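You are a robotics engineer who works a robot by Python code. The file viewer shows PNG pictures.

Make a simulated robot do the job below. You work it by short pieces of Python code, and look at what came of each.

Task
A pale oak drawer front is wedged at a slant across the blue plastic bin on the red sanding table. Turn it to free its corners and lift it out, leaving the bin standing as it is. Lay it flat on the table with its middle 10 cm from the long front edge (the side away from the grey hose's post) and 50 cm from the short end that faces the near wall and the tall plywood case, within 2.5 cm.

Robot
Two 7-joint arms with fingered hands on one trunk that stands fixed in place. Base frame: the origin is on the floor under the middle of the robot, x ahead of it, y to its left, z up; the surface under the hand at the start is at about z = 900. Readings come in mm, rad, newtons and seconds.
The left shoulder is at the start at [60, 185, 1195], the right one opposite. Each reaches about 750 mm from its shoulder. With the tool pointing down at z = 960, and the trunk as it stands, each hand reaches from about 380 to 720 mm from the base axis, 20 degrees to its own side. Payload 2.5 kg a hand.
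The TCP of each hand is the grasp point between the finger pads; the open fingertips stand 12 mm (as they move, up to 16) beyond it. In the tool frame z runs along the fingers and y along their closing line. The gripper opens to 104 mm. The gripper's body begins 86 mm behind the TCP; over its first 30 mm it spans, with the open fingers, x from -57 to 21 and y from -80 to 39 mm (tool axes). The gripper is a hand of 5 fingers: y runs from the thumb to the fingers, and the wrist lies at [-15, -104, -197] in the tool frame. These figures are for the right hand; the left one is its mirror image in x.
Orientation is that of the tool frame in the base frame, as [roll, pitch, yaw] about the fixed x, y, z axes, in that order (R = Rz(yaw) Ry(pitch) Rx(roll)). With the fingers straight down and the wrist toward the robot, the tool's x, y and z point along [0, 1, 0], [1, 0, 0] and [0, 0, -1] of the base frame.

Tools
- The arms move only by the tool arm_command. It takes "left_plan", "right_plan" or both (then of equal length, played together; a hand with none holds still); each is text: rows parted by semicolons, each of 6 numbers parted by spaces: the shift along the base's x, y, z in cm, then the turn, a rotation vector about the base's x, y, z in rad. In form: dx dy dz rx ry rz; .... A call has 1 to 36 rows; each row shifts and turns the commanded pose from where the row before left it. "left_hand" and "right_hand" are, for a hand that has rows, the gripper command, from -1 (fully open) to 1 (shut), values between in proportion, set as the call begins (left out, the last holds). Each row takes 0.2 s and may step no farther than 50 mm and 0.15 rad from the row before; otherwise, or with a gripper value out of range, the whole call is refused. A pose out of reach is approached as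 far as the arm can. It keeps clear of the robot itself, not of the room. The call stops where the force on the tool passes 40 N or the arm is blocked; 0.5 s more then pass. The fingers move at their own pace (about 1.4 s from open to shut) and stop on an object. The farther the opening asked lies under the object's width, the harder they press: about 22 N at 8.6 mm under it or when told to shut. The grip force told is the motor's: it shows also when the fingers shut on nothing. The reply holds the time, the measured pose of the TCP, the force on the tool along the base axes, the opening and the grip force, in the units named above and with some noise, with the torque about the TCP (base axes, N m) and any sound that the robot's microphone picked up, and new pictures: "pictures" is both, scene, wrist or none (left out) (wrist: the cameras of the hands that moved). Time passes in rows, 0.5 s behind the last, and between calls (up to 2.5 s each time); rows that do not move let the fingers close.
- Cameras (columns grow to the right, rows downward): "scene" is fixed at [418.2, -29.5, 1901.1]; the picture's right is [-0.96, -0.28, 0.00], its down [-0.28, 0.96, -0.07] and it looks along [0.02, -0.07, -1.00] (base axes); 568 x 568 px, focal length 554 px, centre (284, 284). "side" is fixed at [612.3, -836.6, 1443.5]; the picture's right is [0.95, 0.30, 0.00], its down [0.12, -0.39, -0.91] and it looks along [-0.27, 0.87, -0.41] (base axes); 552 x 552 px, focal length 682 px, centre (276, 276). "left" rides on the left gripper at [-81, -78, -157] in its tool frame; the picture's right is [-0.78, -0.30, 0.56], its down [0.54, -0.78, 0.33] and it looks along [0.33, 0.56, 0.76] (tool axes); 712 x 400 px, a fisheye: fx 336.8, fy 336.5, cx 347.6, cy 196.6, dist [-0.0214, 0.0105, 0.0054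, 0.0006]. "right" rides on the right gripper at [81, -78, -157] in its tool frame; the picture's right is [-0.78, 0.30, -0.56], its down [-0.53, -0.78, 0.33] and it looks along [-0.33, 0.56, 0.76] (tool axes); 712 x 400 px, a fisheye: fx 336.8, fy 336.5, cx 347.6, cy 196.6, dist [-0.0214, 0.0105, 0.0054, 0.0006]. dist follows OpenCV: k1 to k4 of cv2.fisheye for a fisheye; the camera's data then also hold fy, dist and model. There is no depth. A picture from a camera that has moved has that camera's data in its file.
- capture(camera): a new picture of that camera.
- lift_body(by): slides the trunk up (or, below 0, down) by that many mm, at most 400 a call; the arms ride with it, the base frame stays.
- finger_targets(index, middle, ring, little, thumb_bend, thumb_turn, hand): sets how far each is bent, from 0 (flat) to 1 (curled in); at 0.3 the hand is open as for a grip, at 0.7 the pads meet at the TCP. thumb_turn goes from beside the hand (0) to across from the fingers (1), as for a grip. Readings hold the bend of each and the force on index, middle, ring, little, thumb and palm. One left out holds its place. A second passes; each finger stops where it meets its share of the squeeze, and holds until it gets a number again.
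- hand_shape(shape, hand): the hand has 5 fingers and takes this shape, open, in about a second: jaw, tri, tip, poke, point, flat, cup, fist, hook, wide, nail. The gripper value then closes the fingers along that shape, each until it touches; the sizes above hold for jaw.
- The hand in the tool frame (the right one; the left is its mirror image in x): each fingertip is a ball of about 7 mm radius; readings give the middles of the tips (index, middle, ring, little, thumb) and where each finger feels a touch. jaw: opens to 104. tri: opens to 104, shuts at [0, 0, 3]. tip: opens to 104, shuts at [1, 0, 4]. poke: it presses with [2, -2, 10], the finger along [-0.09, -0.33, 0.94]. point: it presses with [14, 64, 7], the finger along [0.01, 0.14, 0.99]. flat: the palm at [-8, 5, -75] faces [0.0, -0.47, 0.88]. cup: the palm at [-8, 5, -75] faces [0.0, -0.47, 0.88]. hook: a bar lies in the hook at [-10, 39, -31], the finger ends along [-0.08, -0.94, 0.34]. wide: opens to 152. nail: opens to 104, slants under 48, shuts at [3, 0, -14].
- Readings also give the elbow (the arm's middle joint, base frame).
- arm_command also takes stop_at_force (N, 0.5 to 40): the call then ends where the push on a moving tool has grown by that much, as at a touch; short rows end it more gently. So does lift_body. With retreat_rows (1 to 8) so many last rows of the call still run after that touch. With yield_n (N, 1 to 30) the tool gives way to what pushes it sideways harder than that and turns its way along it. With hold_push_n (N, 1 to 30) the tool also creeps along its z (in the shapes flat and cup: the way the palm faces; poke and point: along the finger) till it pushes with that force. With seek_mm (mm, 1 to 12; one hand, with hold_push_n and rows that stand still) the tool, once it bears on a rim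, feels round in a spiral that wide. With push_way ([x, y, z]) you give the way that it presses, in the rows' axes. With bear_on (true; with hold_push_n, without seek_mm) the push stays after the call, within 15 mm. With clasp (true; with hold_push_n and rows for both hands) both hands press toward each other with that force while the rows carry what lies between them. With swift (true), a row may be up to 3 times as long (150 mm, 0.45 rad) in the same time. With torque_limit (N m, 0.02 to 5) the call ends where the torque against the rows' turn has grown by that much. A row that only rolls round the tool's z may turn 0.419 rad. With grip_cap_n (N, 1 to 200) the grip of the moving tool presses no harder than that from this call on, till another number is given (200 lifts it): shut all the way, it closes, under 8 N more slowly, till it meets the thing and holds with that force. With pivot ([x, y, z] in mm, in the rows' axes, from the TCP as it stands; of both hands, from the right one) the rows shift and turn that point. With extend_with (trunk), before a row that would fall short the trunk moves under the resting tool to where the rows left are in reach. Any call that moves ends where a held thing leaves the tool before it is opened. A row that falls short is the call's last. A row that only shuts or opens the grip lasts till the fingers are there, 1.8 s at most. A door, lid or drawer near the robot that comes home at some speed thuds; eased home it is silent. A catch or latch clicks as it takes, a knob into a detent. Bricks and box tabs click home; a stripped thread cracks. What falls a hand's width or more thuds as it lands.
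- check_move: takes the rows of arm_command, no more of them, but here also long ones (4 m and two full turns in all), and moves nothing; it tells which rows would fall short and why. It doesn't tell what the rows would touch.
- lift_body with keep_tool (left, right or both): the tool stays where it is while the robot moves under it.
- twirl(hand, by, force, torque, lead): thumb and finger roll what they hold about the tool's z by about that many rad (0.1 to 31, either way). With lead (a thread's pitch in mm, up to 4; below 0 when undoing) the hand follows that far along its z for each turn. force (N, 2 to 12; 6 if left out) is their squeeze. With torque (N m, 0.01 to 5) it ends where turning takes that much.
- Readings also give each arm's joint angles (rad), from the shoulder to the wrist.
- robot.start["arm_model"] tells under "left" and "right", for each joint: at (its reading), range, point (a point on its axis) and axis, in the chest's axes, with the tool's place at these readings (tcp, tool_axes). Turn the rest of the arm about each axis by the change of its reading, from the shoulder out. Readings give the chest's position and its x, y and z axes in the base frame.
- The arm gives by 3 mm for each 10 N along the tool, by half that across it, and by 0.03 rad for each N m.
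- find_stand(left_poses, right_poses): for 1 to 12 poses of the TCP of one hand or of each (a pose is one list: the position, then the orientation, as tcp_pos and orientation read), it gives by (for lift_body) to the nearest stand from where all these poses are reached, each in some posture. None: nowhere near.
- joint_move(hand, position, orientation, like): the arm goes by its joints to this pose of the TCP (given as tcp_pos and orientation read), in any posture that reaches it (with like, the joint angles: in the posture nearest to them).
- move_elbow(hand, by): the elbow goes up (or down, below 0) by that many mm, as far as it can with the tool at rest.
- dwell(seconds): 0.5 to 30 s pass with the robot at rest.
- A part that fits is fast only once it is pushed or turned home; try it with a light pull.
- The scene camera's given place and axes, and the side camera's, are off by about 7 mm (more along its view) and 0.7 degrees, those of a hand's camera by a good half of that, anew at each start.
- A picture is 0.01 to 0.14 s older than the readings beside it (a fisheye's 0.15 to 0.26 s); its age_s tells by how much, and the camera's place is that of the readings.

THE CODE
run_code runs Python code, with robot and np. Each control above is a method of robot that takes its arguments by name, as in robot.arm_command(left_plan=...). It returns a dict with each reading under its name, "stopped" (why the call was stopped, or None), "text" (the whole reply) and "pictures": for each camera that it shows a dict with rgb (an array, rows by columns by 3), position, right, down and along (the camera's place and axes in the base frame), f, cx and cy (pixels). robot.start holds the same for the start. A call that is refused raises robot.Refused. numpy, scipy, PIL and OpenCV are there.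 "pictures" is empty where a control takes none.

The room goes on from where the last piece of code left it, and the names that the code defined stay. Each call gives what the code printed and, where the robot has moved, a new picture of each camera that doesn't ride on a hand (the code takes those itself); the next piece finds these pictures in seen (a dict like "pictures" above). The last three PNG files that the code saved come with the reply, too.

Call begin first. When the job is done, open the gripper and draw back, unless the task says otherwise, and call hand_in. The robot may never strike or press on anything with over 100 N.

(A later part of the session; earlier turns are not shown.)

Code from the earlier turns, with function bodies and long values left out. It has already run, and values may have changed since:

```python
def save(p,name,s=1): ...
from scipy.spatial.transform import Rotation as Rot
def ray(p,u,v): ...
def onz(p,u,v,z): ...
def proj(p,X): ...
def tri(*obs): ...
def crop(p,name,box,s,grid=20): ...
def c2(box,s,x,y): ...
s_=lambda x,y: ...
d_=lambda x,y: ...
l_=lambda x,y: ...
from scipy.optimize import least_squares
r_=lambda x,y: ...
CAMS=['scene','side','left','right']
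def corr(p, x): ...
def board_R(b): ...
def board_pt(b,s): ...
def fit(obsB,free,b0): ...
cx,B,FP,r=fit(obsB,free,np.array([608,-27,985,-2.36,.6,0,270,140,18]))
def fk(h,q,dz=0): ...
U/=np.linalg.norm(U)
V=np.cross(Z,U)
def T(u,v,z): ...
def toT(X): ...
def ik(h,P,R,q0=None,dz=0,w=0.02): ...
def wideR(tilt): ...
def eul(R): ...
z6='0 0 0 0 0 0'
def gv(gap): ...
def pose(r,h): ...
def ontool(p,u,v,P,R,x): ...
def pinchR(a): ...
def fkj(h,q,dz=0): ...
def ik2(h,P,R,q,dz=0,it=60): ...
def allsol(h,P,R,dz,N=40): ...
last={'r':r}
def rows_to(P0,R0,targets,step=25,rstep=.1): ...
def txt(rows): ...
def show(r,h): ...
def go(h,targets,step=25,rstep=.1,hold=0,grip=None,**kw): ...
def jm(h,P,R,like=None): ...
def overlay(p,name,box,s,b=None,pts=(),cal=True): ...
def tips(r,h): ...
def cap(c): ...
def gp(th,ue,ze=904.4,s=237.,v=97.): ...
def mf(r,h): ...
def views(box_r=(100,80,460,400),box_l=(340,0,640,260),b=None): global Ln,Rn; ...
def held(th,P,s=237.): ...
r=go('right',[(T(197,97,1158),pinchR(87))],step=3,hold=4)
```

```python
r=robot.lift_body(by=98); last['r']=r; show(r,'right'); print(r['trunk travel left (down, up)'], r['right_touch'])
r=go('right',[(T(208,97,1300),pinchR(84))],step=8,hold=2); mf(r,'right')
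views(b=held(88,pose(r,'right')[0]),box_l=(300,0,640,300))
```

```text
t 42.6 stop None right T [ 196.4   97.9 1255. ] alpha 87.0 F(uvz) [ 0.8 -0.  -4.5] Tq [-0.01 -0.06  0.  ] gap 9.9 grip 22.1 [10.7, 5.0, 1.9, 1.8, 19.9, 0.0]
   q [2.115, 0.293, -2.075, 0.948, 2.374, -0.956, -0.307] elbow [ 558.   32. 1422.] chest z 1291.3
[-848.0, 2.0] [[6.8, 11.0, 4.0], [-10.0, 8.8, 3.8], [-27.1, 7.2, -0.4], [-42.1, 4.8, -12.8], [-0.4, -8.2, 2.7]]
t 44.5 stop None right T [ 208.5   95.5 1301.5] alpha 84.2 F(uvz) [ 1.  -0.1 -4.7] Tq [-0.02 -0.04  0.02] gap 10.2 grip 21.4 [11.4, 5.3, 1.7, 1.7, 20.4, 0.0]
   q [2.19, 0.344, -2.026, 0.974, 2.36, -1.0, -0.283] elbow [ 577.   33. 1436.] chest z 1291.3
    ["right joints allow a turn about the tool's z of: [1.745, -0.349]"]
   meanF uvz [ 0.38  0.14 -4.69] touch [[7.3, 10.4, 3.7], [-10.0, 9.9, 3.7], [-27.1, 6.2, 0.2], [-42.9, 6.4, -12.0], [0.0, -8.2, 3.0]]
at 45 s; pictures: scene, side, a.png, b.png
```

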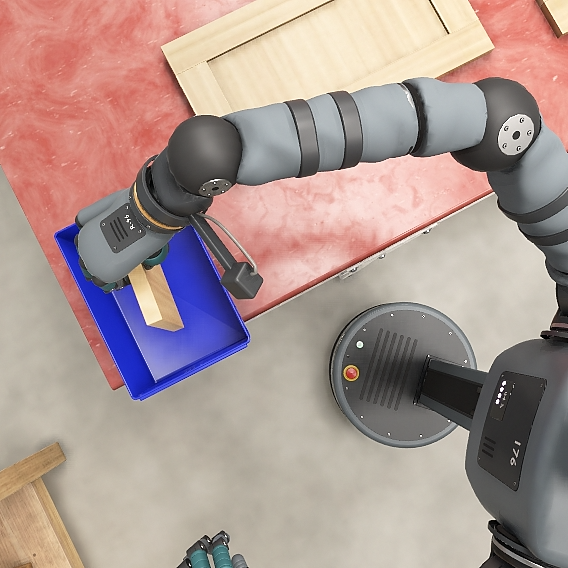

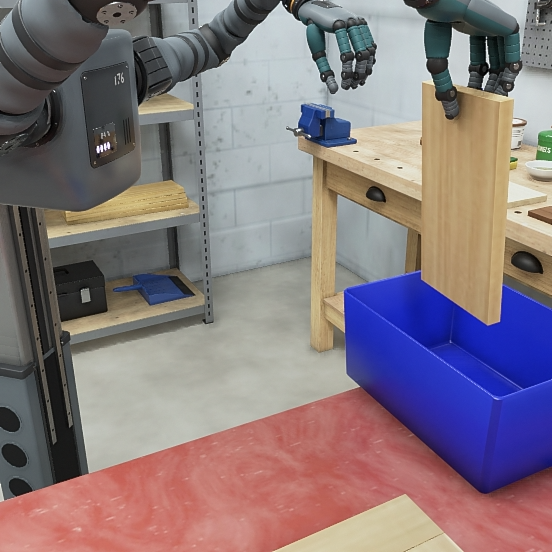

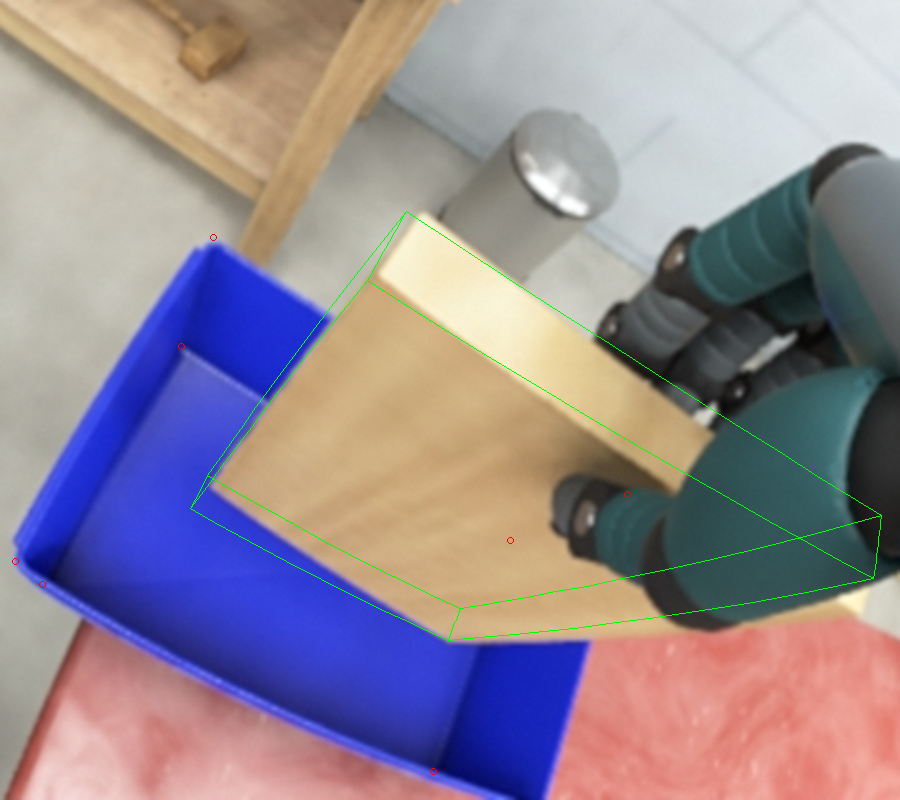

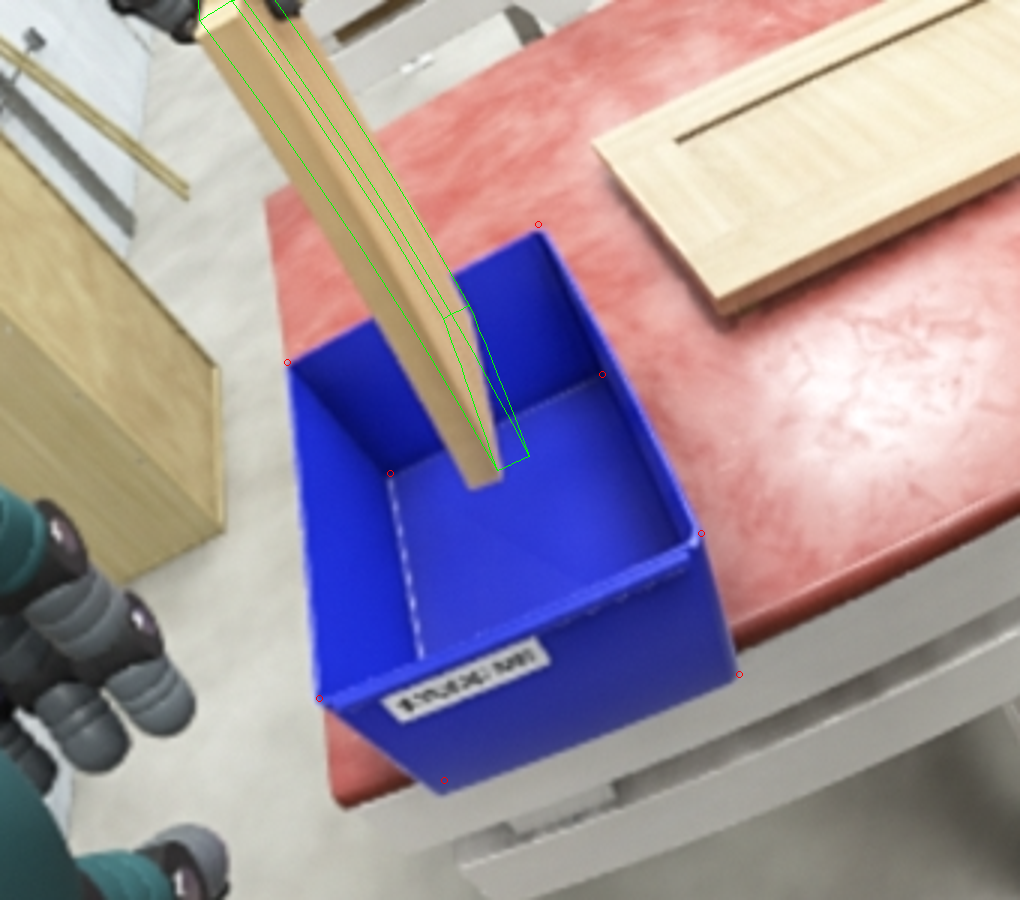

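```python
Dn=seen['side'];Dn['name']='side'
C=lambda p:corr(p,cx[CAMS.index(p['name'])])
X,e=tri((C(Dn),421,279),(C(Ln),467,159)); print(toT(X),e)
assert X[2]>1048
RZ=lambda d:Rot.from_rotvec([0,0,np.radians(d)]).as_matrix()
r=go('right',[(T(220,97,1302),pinchR(84)),(T(362,99,1302),RZ(6)@pinchR(84)),(T(374,99,1298),RZ(6.5)@pinchR(84))],step=10)
r=robot.lift_body(by=-70); last['r']=r; show(r,'right')
r=go('right',[(T(374,99,1160),RZ(6.5)@pinchR(84))],step=10,hold=2); mf(r,'right')
views(b=held(88,pose(r,'right')[0]),box_l=(380,0,712,300))
```

```text
[ 190.536   28.863 1058.1  ] [1.1, 1.1]
t 47.9 stop stopped in row 15 (right hand): the held thing left the tool; the commanded pose is now the measured one right T [ 328.8   98.7 1303.8] alpha 83.7 F(uvz) [0.9 0.1 0.1] Tq [ 0.03 -0.01  0.  ] gap 0.2 grip 4.6 [0.0, 0.0, 0.0, 0.1, 0.1, 0.1]
   q [2.367, 0.785, -2.046, 1.471, 2.3, -1.018, -0.311] elbow [ 697.   56. 1433.] chest z 1295.1
    ["right joints allow a turn about the tool's z of: [2.618, -1.047]", 'heard: thud', 'stopped in row 15 (right hand): the held thing left the tool; the commanded pose is now the measured one']
t 49.4 stop None right T [ 330.1   99.1 1234.6] alpha 83.5 F(uvz) [-0.4  0.5  0.3] Tq [ 0.01 -0.04  0.03] gap 0.2 grip 22.0 [0.1, 0.0, 0.0, 0.1, 0.1, 0.0]
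   q [2.368, 0.789, -2.054, 1.48, 2.302, -1.011, -0.312] elbow [ 700.   54. 1370.] chest z 1226.9
t 52.0 stop None right T [ 373.6   98.9 1158. ] alpha 84.3 F(uvz) [ 0.8 -0.4  0.7] Tq [ 0.03 -0.04 -0.01] gap 0.2 grip 22.3 [0.0, 0.0, 0.0, 0.0, 0.0, 0.0]
   q [2.304, 1.019, -2.101, 1.749, 2.164, -0.899, -0.325] elbow [ 751.   68. 1326.] chest z 1226.9
    ["right joints allow a turn about the tool's z of: [3.316, -1.571]"]
   meanF uvz [-0.09  0.11 -0.33] touch None
at 52 s; pictures: scene, side, a.png, b.png
```

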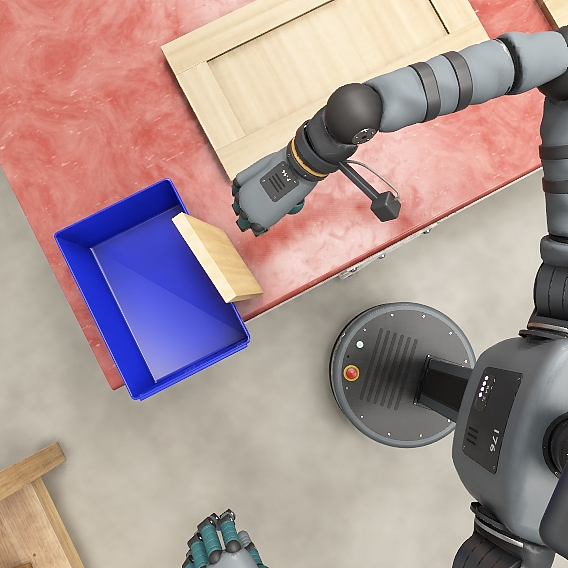

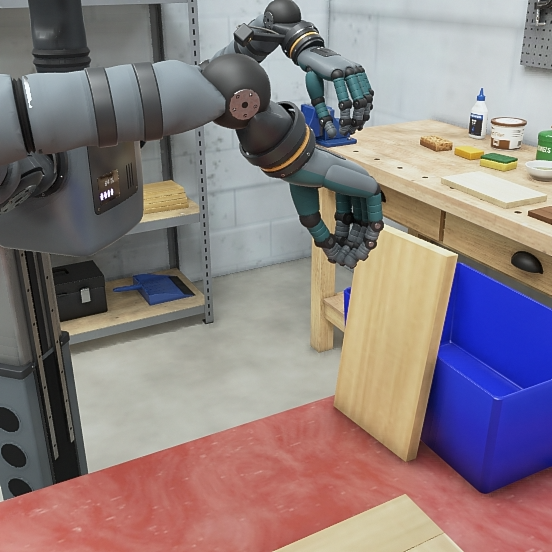

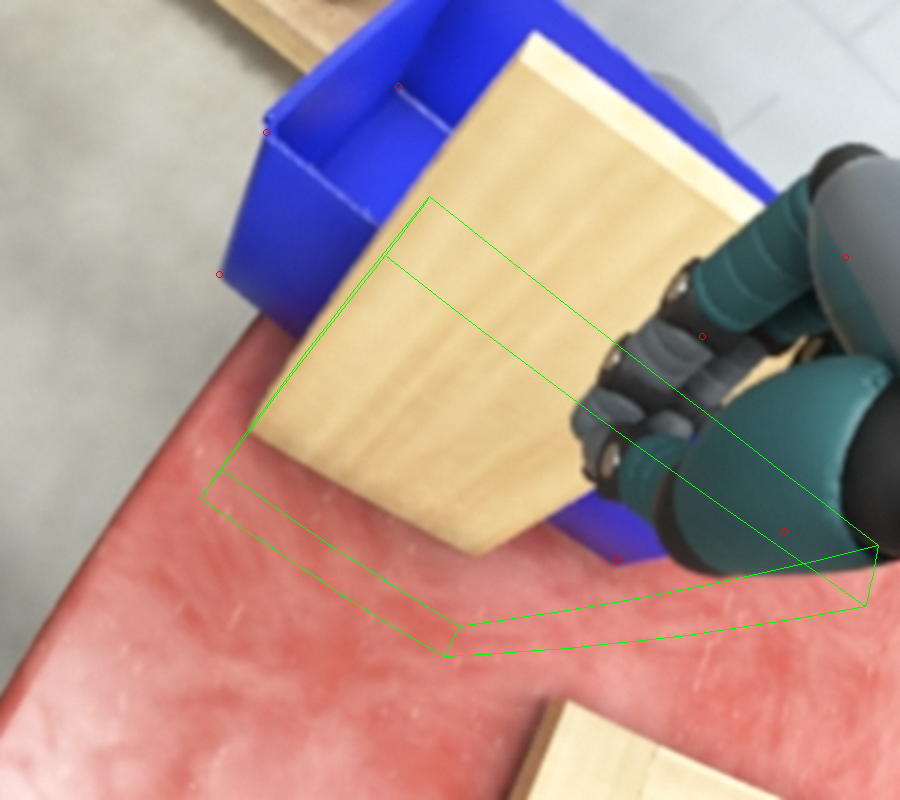

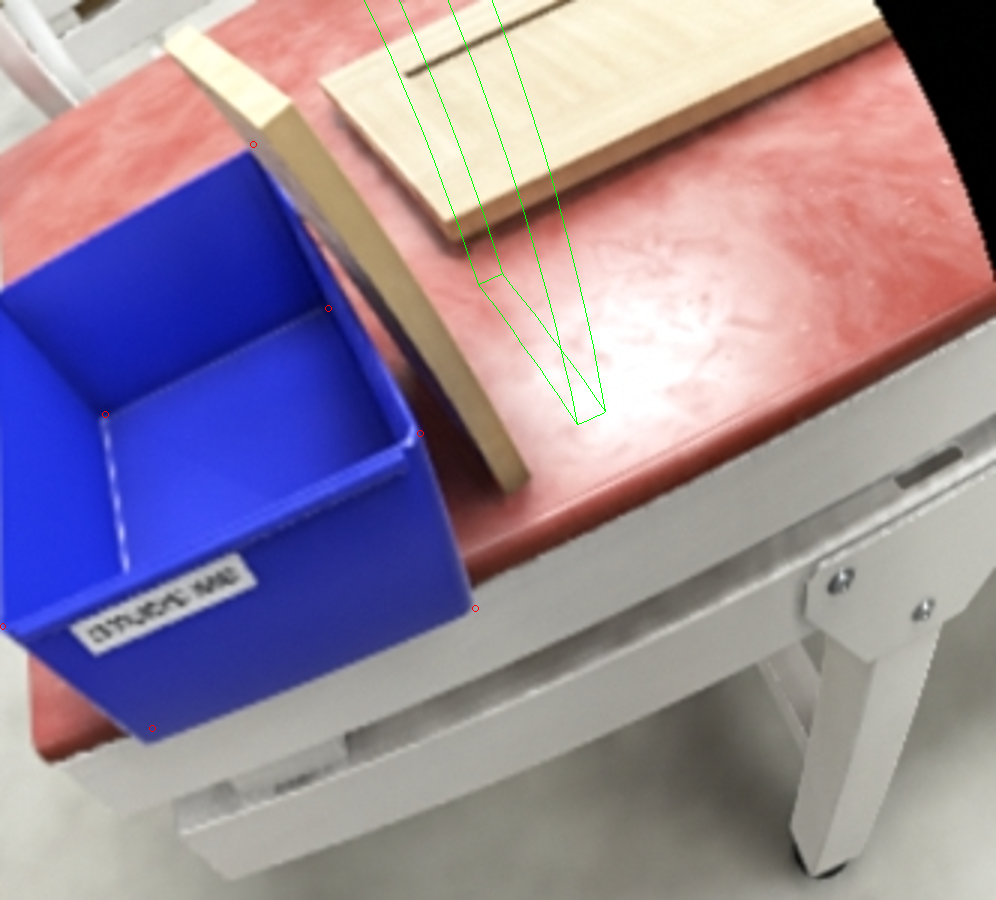

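```python
_go=go
def go(*a,ok=False,**k):
    r=_go(*a,**k)
    if r['stopped'] and not ok: raise RuntimeError(r['stopped'])
    return r
Sn=seen['scene'];Sn['name']='scene';Dn=seen['side'];Dn['name']='side'
overlay(Sn,'a.png',(40,160,300,420),4,None,[FP[k] for k in FP if k.startswith('rim')])
overlay(Dn,'b.png',(320,210,552,510),3.5,None,[FP[k] for k in FP if k.startswith(('rim','bot'))])
crop(Ln,'c.png',(400,0,600,200),5)
```

```text
at 52 s; pictures: a.png, b.png, c.png
```

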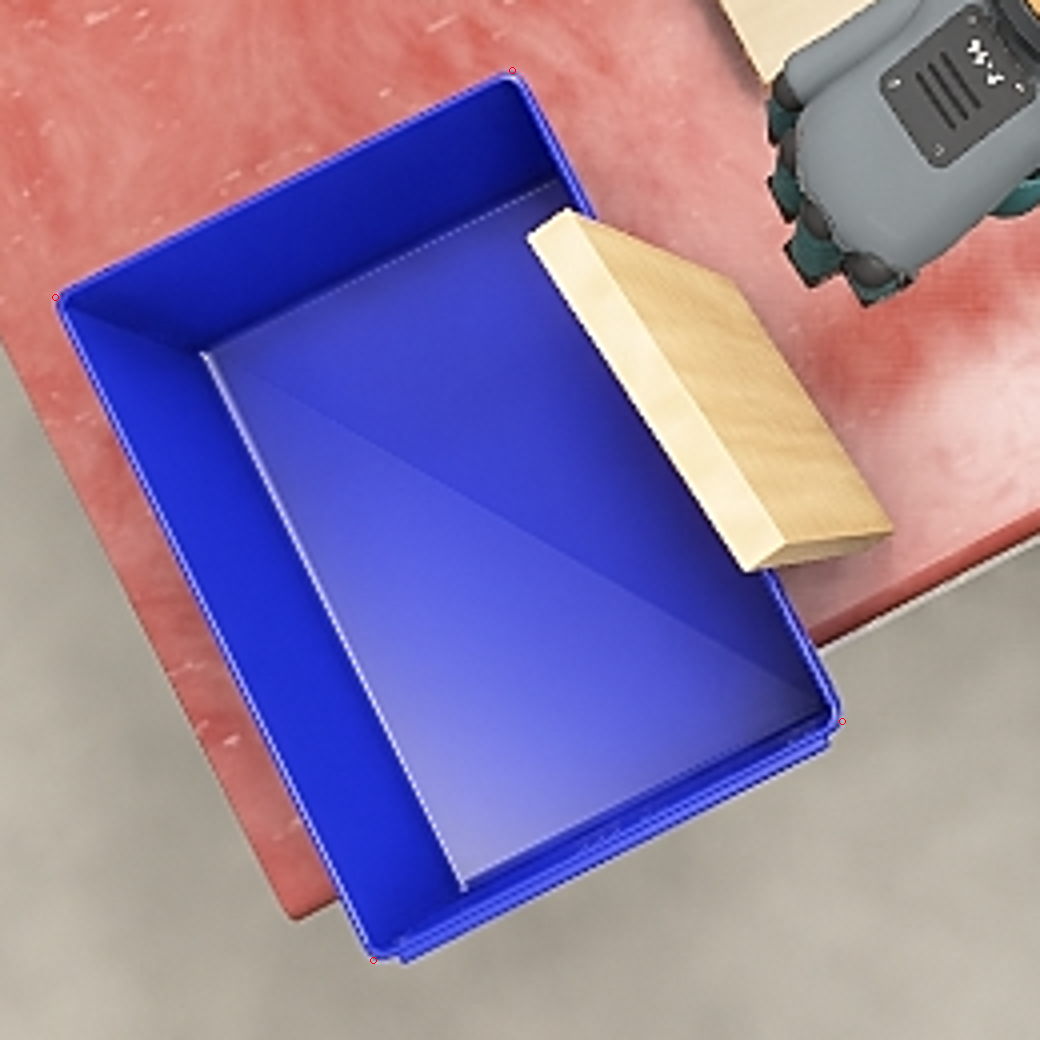

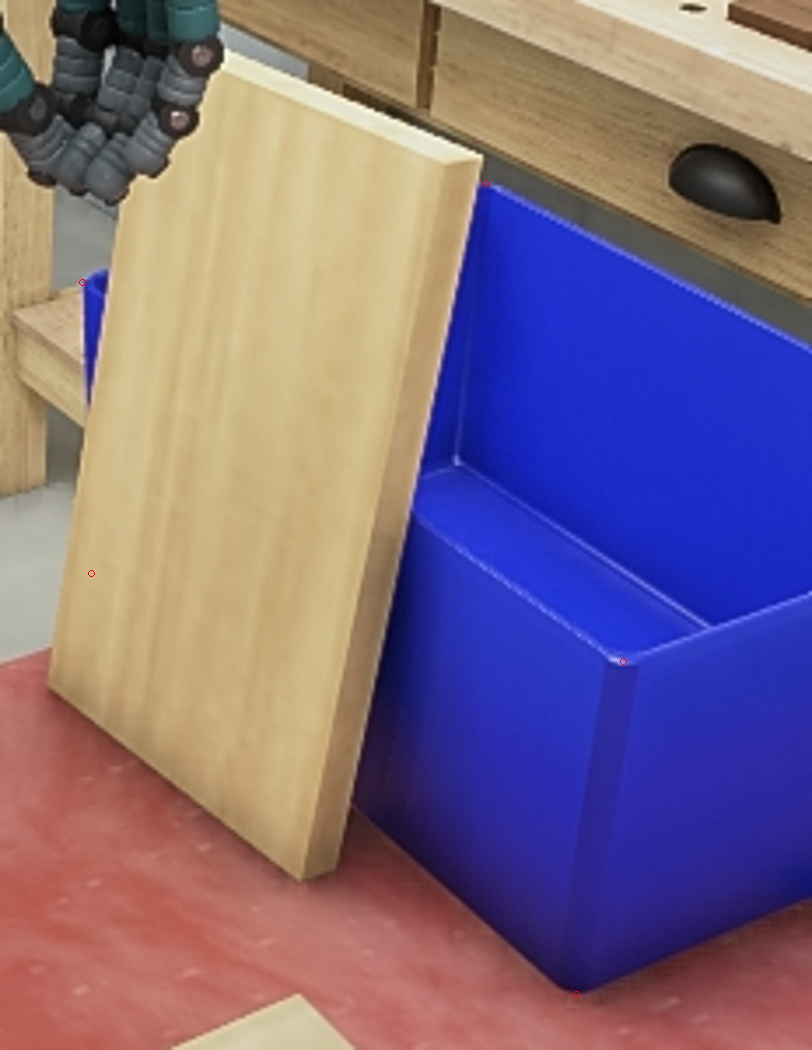

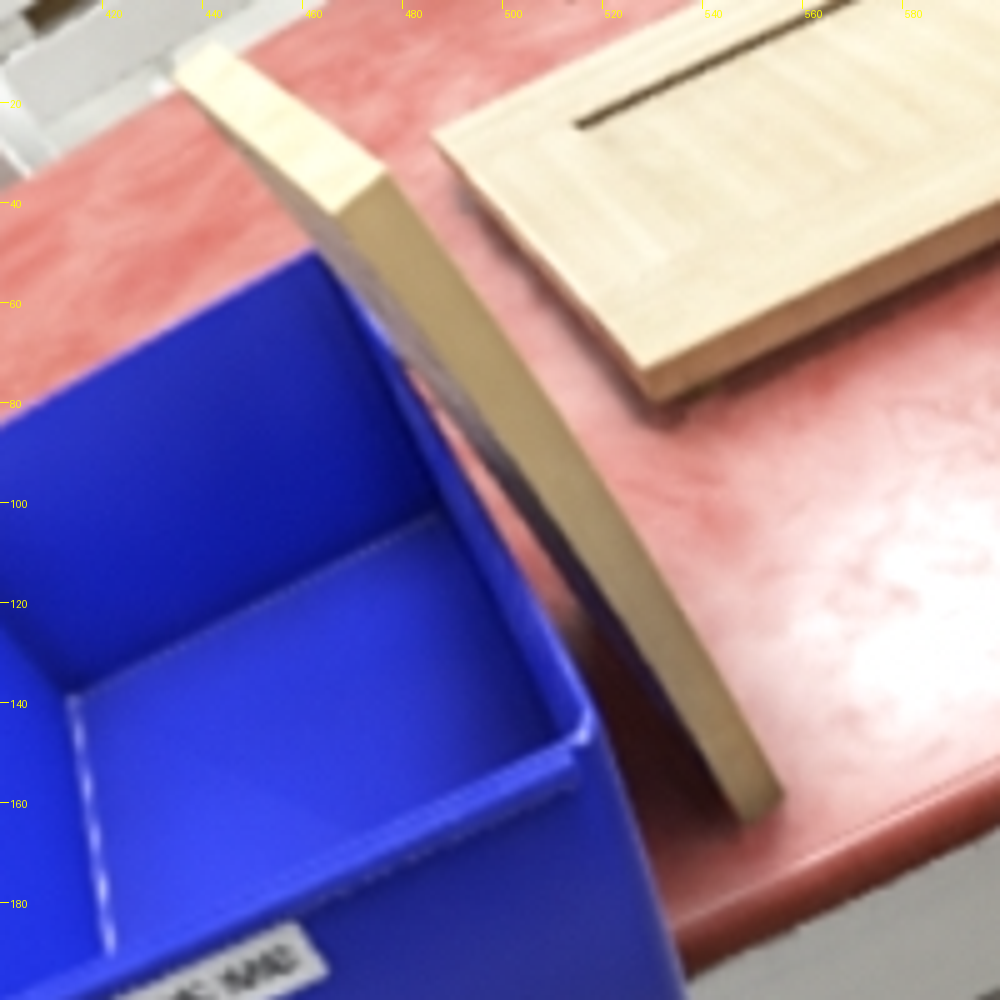

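```python
def fitboard(obs,b0):
    def res(x):
        b=np.concatenate([x,B[6:9]]); return np.concatenate([proj(C(p),board_pt(b,s))[0]-[u,v] for s,(p,u,v) in obs])
    rr=least_squares(res,b0[:6],x_scale='jac',loss='soft_l1'); print('res',rr.fun.round(1)); return np.concatenate([rr.x,B[6:9]])
s_=lambda x,y:(Sn,*c2((40,160),4,x,y)); d_=lambda x,y:(Dn,*c2((320,210),3.5,x,y)); l_=lambda x,y:(Ln,*c2((400,0),5,x,y)); r_=lambda x,y:(Rn,*c2((100,80),2.5,x,y))
obs=[((1,1,1),s_(527,236)),((1,1,-1),s_(568,208)),((1,-1,1),s_(746,573)),((1,-1,-1),s_(786,544)),((-1,-1,-1),s_(894,530)),((-1,1,-1),s_(733,283)),
((1,1,1),d_(483,156)),((1,1,-1),d_(446,164)),((-1,1,-1),d_(302,882)),((-1,1,1),d_(337,872)),((-1,-1,-1),d_(47,683)),
((1,1,1),l_(170,76)),((1,1,-1),l_(215,38)),((1,-1,1),l_(336,214)),((1,-1,-1),l_(386,168)),((-1,-1,-1),l_(786,797)),((-1,-1,1),l_(745,826)),
((1,-1,1),r_(534,31)),((1,-1,-1),r_(521,57)),((-1,-1,-1),r_(247,428)),((-1,1,-1),r_(481,556))]
B2=fitboard(obs,held(100,T(265,100,1135)))
def desc(b):
    R=board_R(b); print('centre',toT(b[:3]).round(1),'axes(uvz)',[np.array([a@U,a@V,a[2]]).round(3) for a in R.T])
    for s in [(1,0,0),(-1,-1,-1),(-1,1,-1),(-1,-1,1),(-1,1,1)]: print('  ',s,toT(board_pt(b,s)).round(1))
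desc(B2)
r=robot.arm_command(right_plan=';'.join([z6]*6),right_hand=-0.3); last['r']=r
r=robot.hand_shape(shape='tri',hand='right'); last['r']=r; print(r['right_fingertips'],r['right_bend'])
r=robot.arm_command(right_plan=';'.join([z6]*7),right_hand=gv(18)); last['r']=r; print(r['right_fingertips'],r['right_bend'],r['right_finger_gap'])
crop(cap('side'),'a.png',(260,110,460,300),5)
save(cap('right'),'b.png',1.5)
```

```text
res [-0.   0.5  0.1  0.3 -0.6  0.2  0.   0.4 -0.  -0.3 -0.8 -1.7  0.7  1.5  0.   0.6 -0.7 -1.6 -0.1 -2.4  0.4 -0.8  0.3 -0.5 -0.1 -0.1 -0.9  0.1  0.5
  0.1  0.3 -2.  -0.  -1.6 -0.1  0.6 -1.   0.6  1.1 -0.6 -0.7 -0.1]
centre [ 290.5   96.8 1029.5] axes(uvz) [array([-0.14 , -0.018,  0.99 ]), array([-0.096,  0.995,  0.004]), array([-0.985, -0.095, -0.141])]
   (1, 0, 0) [ 272.5   94.5 1156.4]
   (-1, -1, -1) [323.9  30.7 903.5]
   (-1, 1, -1) [310.6 169.1 904.1]
   (-1, -1, 1) [306.4  29.1 901. ]
   (-1, 1, 1) [293.1 167.4 901.6]
[[8.1, 56.0, 3.6], [-8.3, 59.7, 3.4], [-25.8, -7.7, -53.2], [-35.8, -9.3, -58.2], [0.7, -59.2, 1.4]] [0.31, 0.3, 0.94, 0.93, 0.3, 0.97]
[[9.4, 15.9, 3.6], [-9.2, 16.1, 4.2], [-25.0, -7.3, -55.6], [-36.5, -8.2, -62.1], [-0.5, -17.0, 3.1]] [0.62, 0.63, 0.95, 0.96, 0.63, 1.0] 17.4
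at 58 s; pictures: scene, side, a.png, b.png
```

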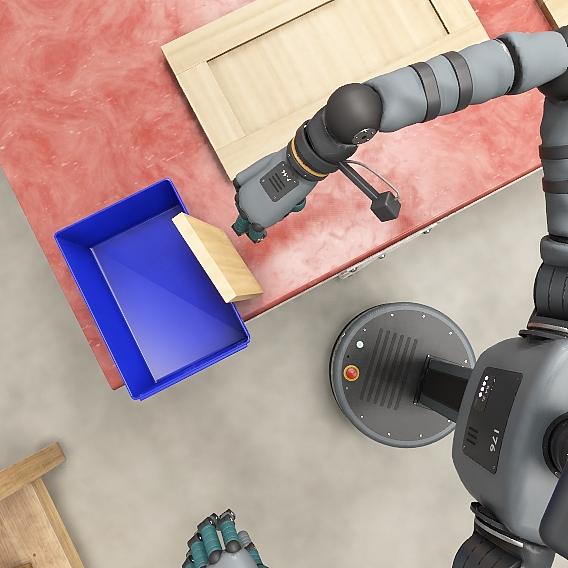

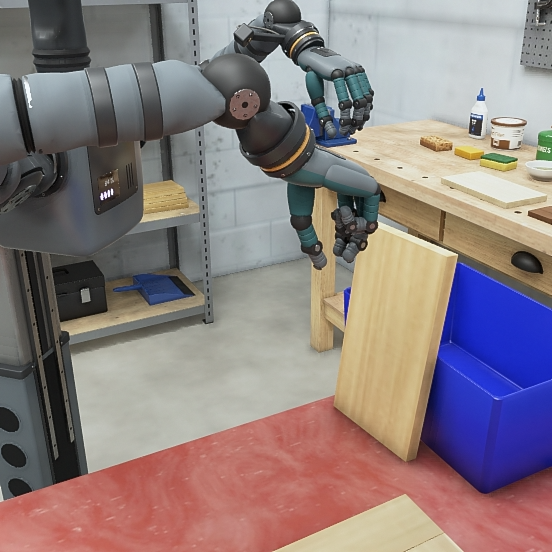

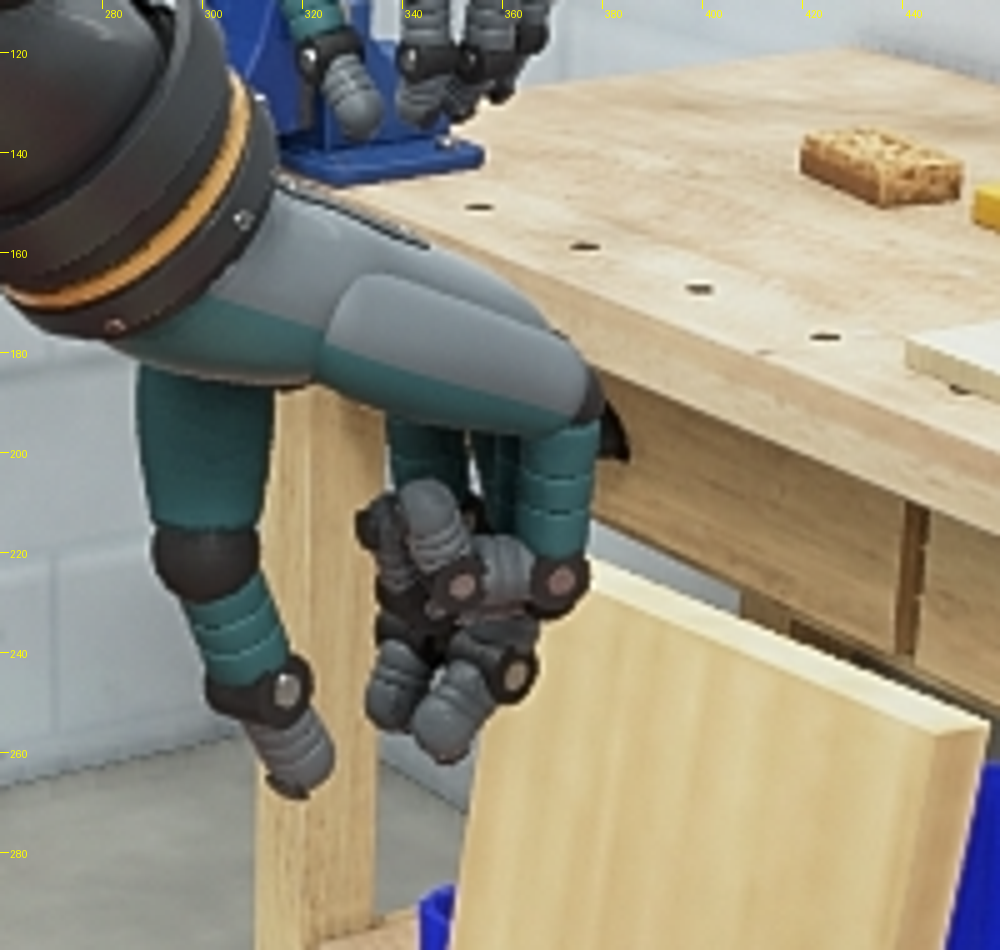

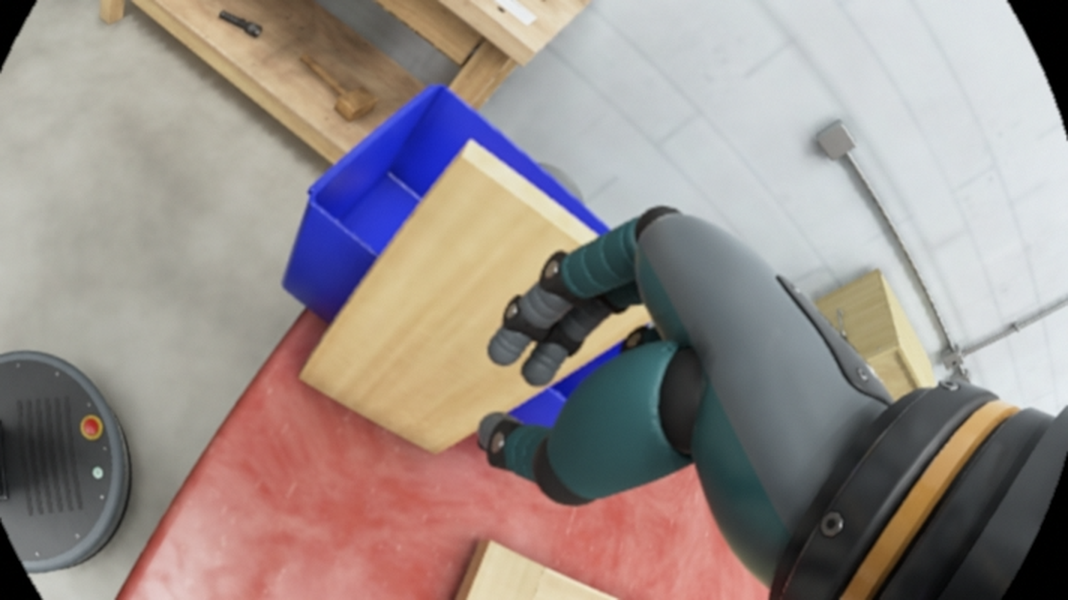

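```python
BR2=board_R(B2); E2=board_pt(B2,(1,0,0)); Rg=RZ(5.5)@pinchR(95)
r=go('right',[(T(374,97,1195),RZ(5.5)@pinchR(88))],step=15,grip=gv(55))
r=go('right',[(E2+BR2[:,0]*35,Rg)],step=15,hold=1)
Rn=cap('right'); overlay(Rn,'a.png',(100,80,460,400),2.5,B2,list(tips(r,'right')))
overlay(cap('side'),'b.png',(320,130,520,330),4.5,B2,list(tips(r,'right')))
```

```text
t 59.4 stop None right T [ 375.    96.3 1197.2] alpha 87.7 F(uvz) [-0.4 -0.4 -0.3] Tq [-0.01  0.   -0.01] gap 53.4 grip 0.1 [0.0, 0.0, 0.0, 0.1, 0.0, 0.0]
   q [2.393, 0.929, -2.094, 1.641, 2.243, -1.045, -0.316] elbow [ 736.   62. 1348.] chest z 1224.2
    ["right joints allow a turn about the tool's z of: [2.967, -1.396]"]
t 61.7 stop None right T [ 265.2   93.7 1188.6] alpha 95.2 F(uvz) [ 0.6 -0.1  0. ] Tq [-0.01  0.02  0.01] gap 53.4 grip 0.2 [0.0, 0.0, 0.0, 0.0, 0.1, 0.0]
   q [2.185, 0.431, -2.044, 1.11, 2.323, -1.133, -0.342] elbow [ 598.   45. 1364.] chest z 1224.0
    ["right joints allow a turn about the tool's z of: [2.094, -0.524]"]
at 62 s; pictures: scene, side, a.png, b.png
```

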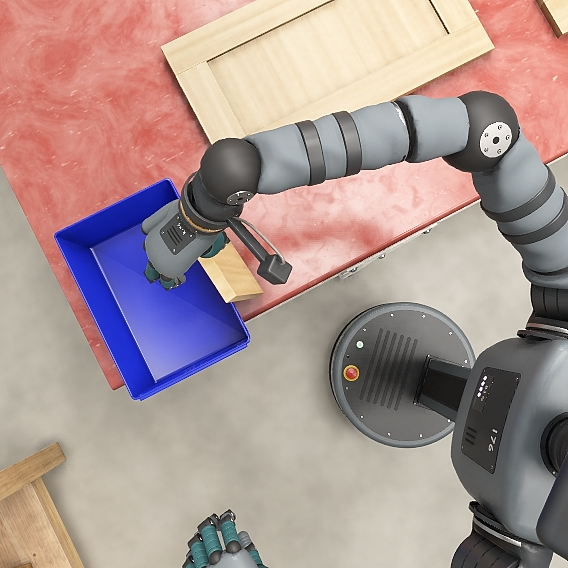

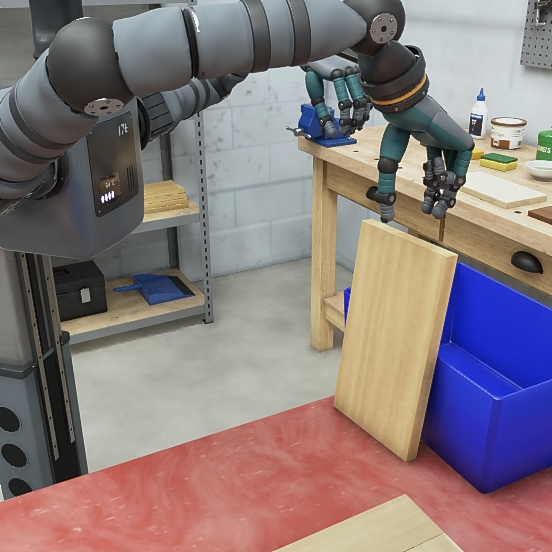

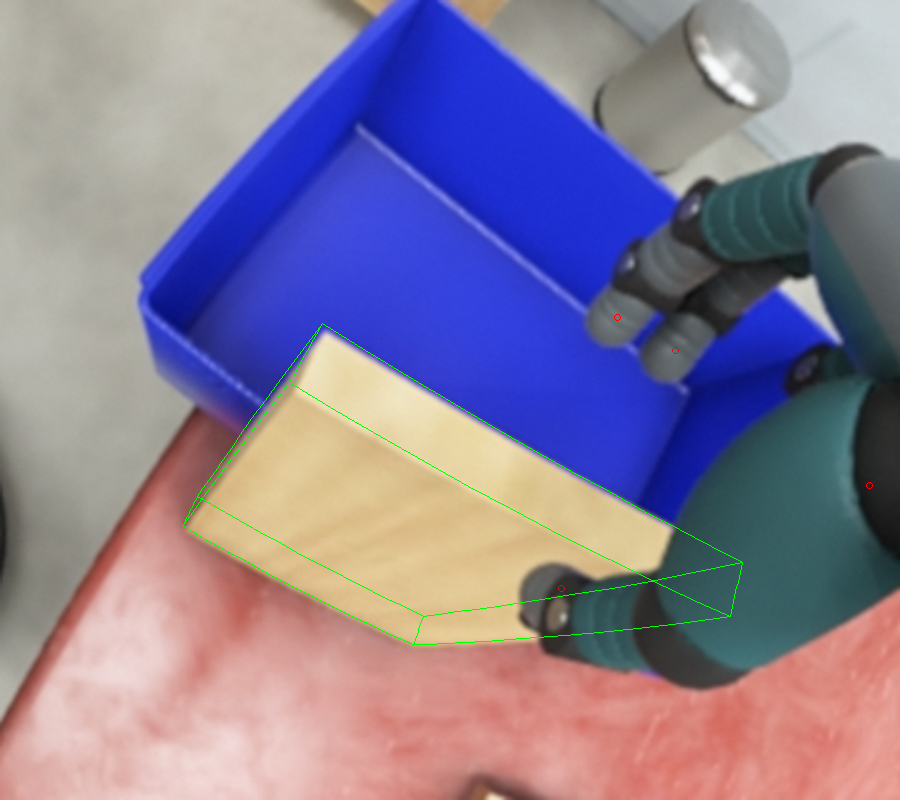

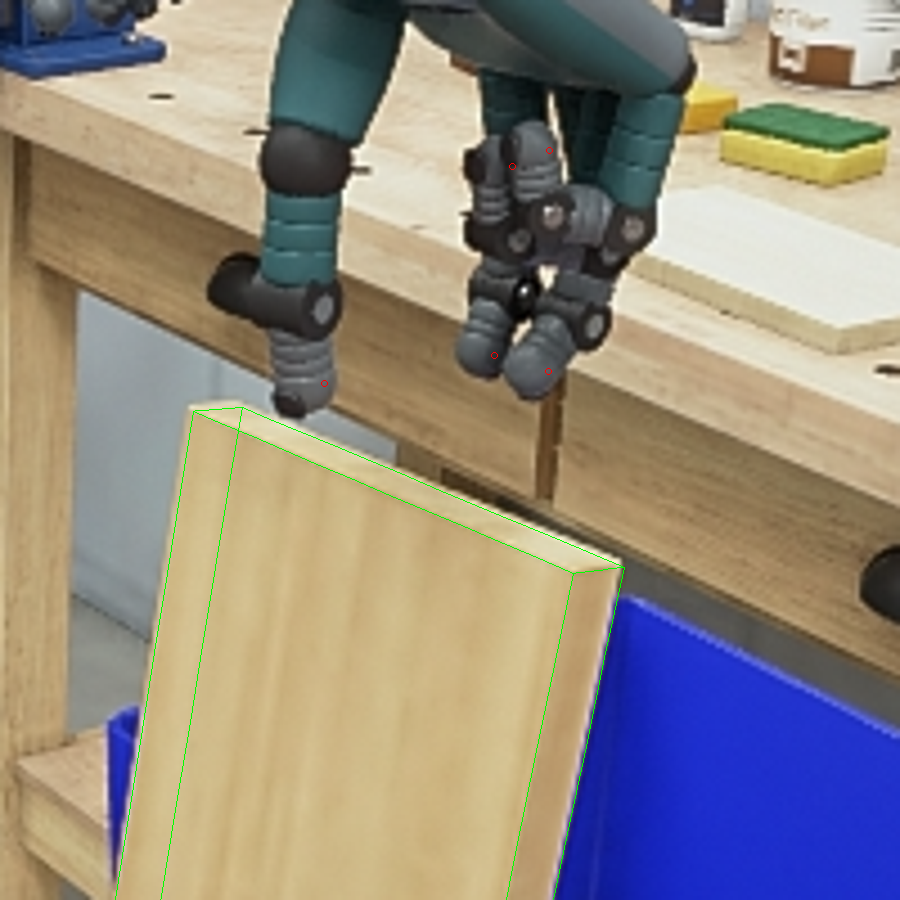

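```python
r=go('right',[(E2-BR2[:,0]*20+U*1.5,Rg)],step=8,hold=2,stop_at_force=3)
r=robot.arm_command(right_plan=';'.join([z6]*3),right_hand=gv(28)); last['r']=r; show(r,'right')
r=robot.arm_command(right_plan=';'.join([z6]*5),right_hand=1); last['r']=r; show(r,'right'); mf(r,'right'); print(r['right_fingertips'])
Rn=cap('right'); overlay(Rn,'a.png',(100,80,460,400),2.5,B2,list(tips(r,'right')))
overlay(cap('side'),'b.png',(320,150,520,350),4.5,B2,list(tips(r,'right')))
```

```text
t 64.3 stop None right T [ 276.3   94.1 1137.9] alpha 94.8 F(uvz) [-0.4  0.6  0.3] Tq [ 0.01 -0.    0.01] gap 53.4 grip 0.1 [0.0, 0.1, 0.0, 0.1, 0.0, 0.0]
   q [2.152, 0.525, -2.103, 1.306, 2.262, -0.972, -0.305] elbow [ 618.   60. 1348.] chest z 1225.0
    ["right joints allow a turn about the tool's z of: [2.443, -0.698]"]
t 65.9 stop None right T [ 276.1   94.  1138.2] alpha 94.8 F(uvz) [ 0.6 -0.  -0.8] Tq [ 0.04 -0.01  0.02] gap 27.7 grip 0.1 [0.1, 0.1, 0.1, 0.1, 0.0, 0.0]
   q [2.154, 0.525, -2.103, 1.306, 2.262, -0.972, -0.307] elbow [ 618.   60. 1348.] chest z 1225.0
t 67.8 stop None right T [ 276.1   94.  1137.7] alpha 94.8 F(uvz) [ 0.   0.1 -0.1] Tq [-0.04  0.02  0.05] gap 13.2 grip 22.0 [9.3, 11.3, 0.1, 0.0, 20.4, 0.0]
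   q [2.152, 0.527, -2.103, 1.306, 2.262, -0.97, -0.307] elbow [ 618.   60. 1348.] chest z 1225.0
   meanF uvz [-0.17 -0.1   0.1 ] touch [[9.0, 10.2, 2.9], [-8.4, 10.4, 3.9], None, None, [0.6, -7.9, 3.2]]
[[9.5, 13.6, 3.0], [-7.7, 13.7, 3.2], [-23.5, -7.0, -63.5], [-35.8, -7.1, -68.8], [0.1, -12.6, 1.4]]
at 68 s; pictures: scene, side, a.png, b.png
```

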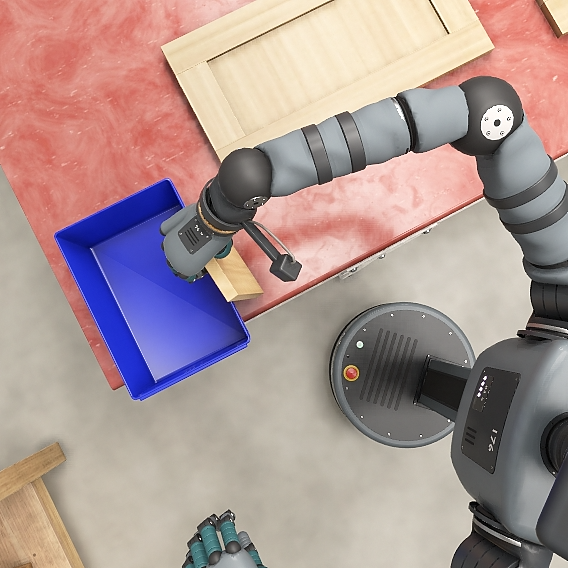

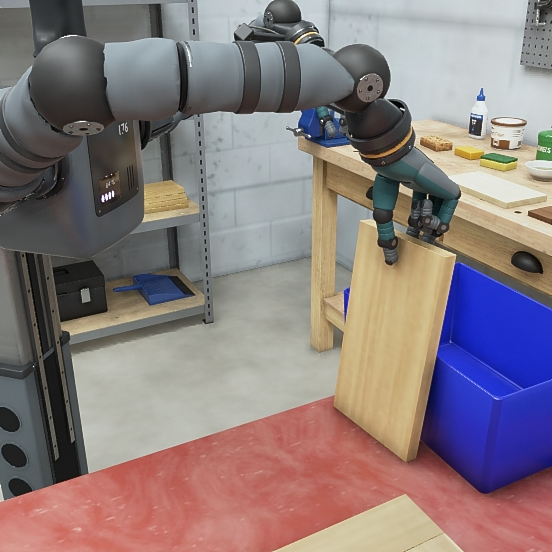

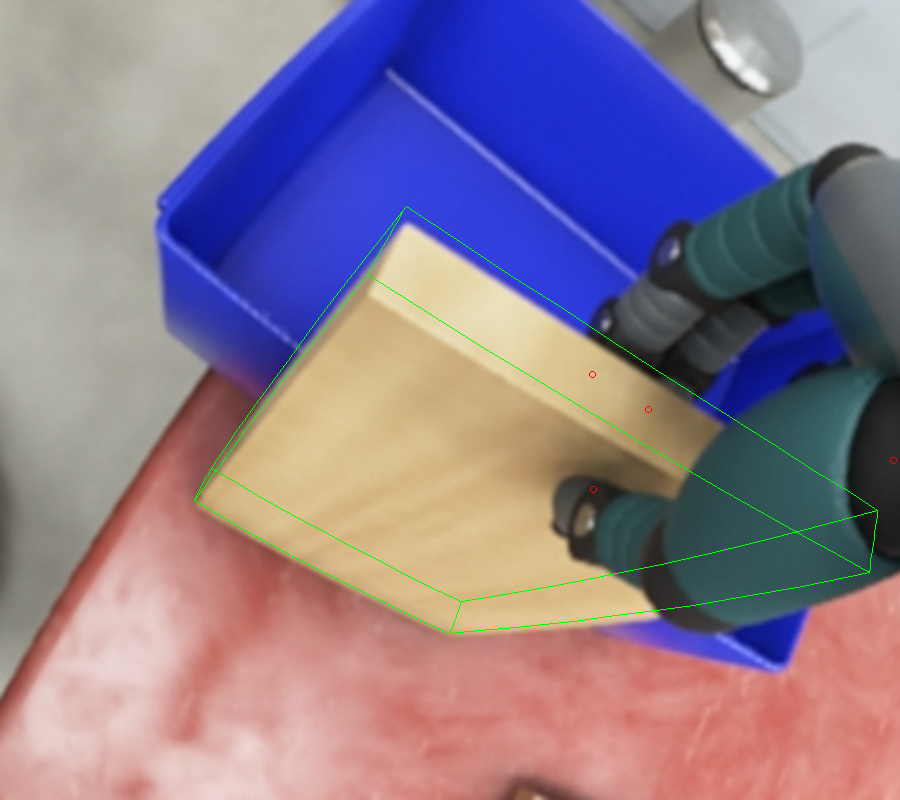

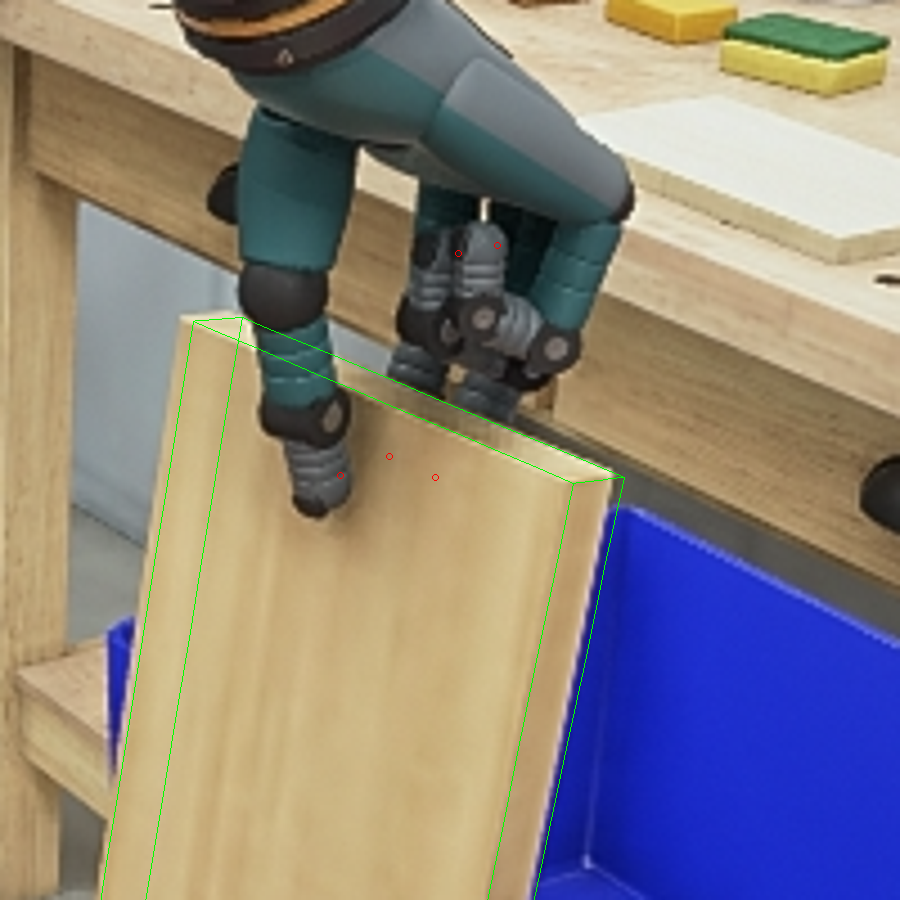

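```python
r=go('right',[(T(309,97,1139),RZ(5.5)@pinchR(90))],step=5,hold=3); mf(r,'right')
r=go('right',[(T(309,97,1143),RZ(5.5)@pinchR(90))],step=2,hold=3); mf(r,'right')
r=go('right',[(T(364,100,1143),pinchR(89))],step=5,hold=3); mf(r,'right')
r=go('right',[(T(364,100,1139),pinchR(89))],step=2,hold=3); mf(r,'right')
views(b=held(90,pose(r,'right')[0]),box_l=(380,0,712,300))
```

```text
t 70.1 stop None right T [ 309.9   97.7 1138.3] alpha 89.8 F(uvz) [-0.8  0.   1.4] Tq [-0.03  0.08  0.01] gap 13.3 grip 21.9 [9.8, 11.3, 0.1, 0.0, 20.5, 0.0]
   q [2.199, 0.716, -2.107, 1.513, 2.206, -0.881, -0.293] elbow [ 665.   70. 1342.] chest z 1225.0
    ["right joints allow a turn about the tool's z of: [2.793, -1.047]"]
   meanF uvz [-0.82 -0.45  0.76] touch [[8.4, 10.0, 3.1], [-7.3, 8.5, 4.0], None, None, [-0.1, -8.1, 2.4]]
t 71.3 stop None right T [ 310.9   97.4 1140.2] alpha 90.4 F(uvz) [ 0.8 -0.5 -5.3] Tq [-0.   -0.03  0.02] gap 12.8 grip 21.9 [9.6, 10.2, 0.0, 0.0, 19.8, 0.0]
   q [2.201, 0.709, -2.101, 1.501, 2.215, -0.902, -0.293] elbow [ 665.   68. 1342.] chest z 1225.0
    ["right joints allow a turn about the tool's z of: [2.793, -1.047]"]
   meanF uvz [-0.24  0.1  -4.29] touch [[9.6, 10.9, 2.8], [-8.1, 8.9, 3.1], None, None, [1.1, -8.7, 3.1]]
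t 74.3 stop None right T [ 362.3   99.9 1145.8] alpha 89.0 F(uvz) [-0.8 -0.4 -4. ] Tq [-0.01  0.01 -0.01] gap 11.9 grip 21.8 [8.8, 10.2, 0.0, 0.0, 19.1, 0.1]
   q [2.328, 0.915, -2.155, 1.728, 2.096, -0.897, -0.145] elbow [ 727.   66. 1334.] chest z 1223.6
    ["right joints allow a turn about the tool's z of: [2.967, -1.571]"]
   meanF uvz [ 0.32 -0.08 -4.5 ] touch [[8.6, 9.6, 2.8], [-8.0, 8.7, 3.9], None, None, [-0.3, -9.4, 3.2]]
t 75.8 stop None right T [ 363.8  100.  1139.9] alpha 88.6 F(uvz) [ 0.6 -1.8 -0.9] Tq [-0.01  0.01  0.04] gap 12.4 grip 21.9 [9.9, 10.3, 0.1, 0.1, 20.3, 0.0]
   q [2.323, 0.929, -2.164, 1.749, 2.072, -0.874, -0.129] elbow [ 727.   70. 1333.] chest z 1223.3
    ["right joints allow a turn about the tool's z of: [3.142, -1.571]"]
   meanF uvz [ 0.41 -0.86 -1.51] touch [[9.3, 10.7, 3.0], [-10.3, 8.6, 4.1], None, None, [0.7, -9.1, 2.9]]
at 76 s; pictures: scene, side, a.png, b.png
```

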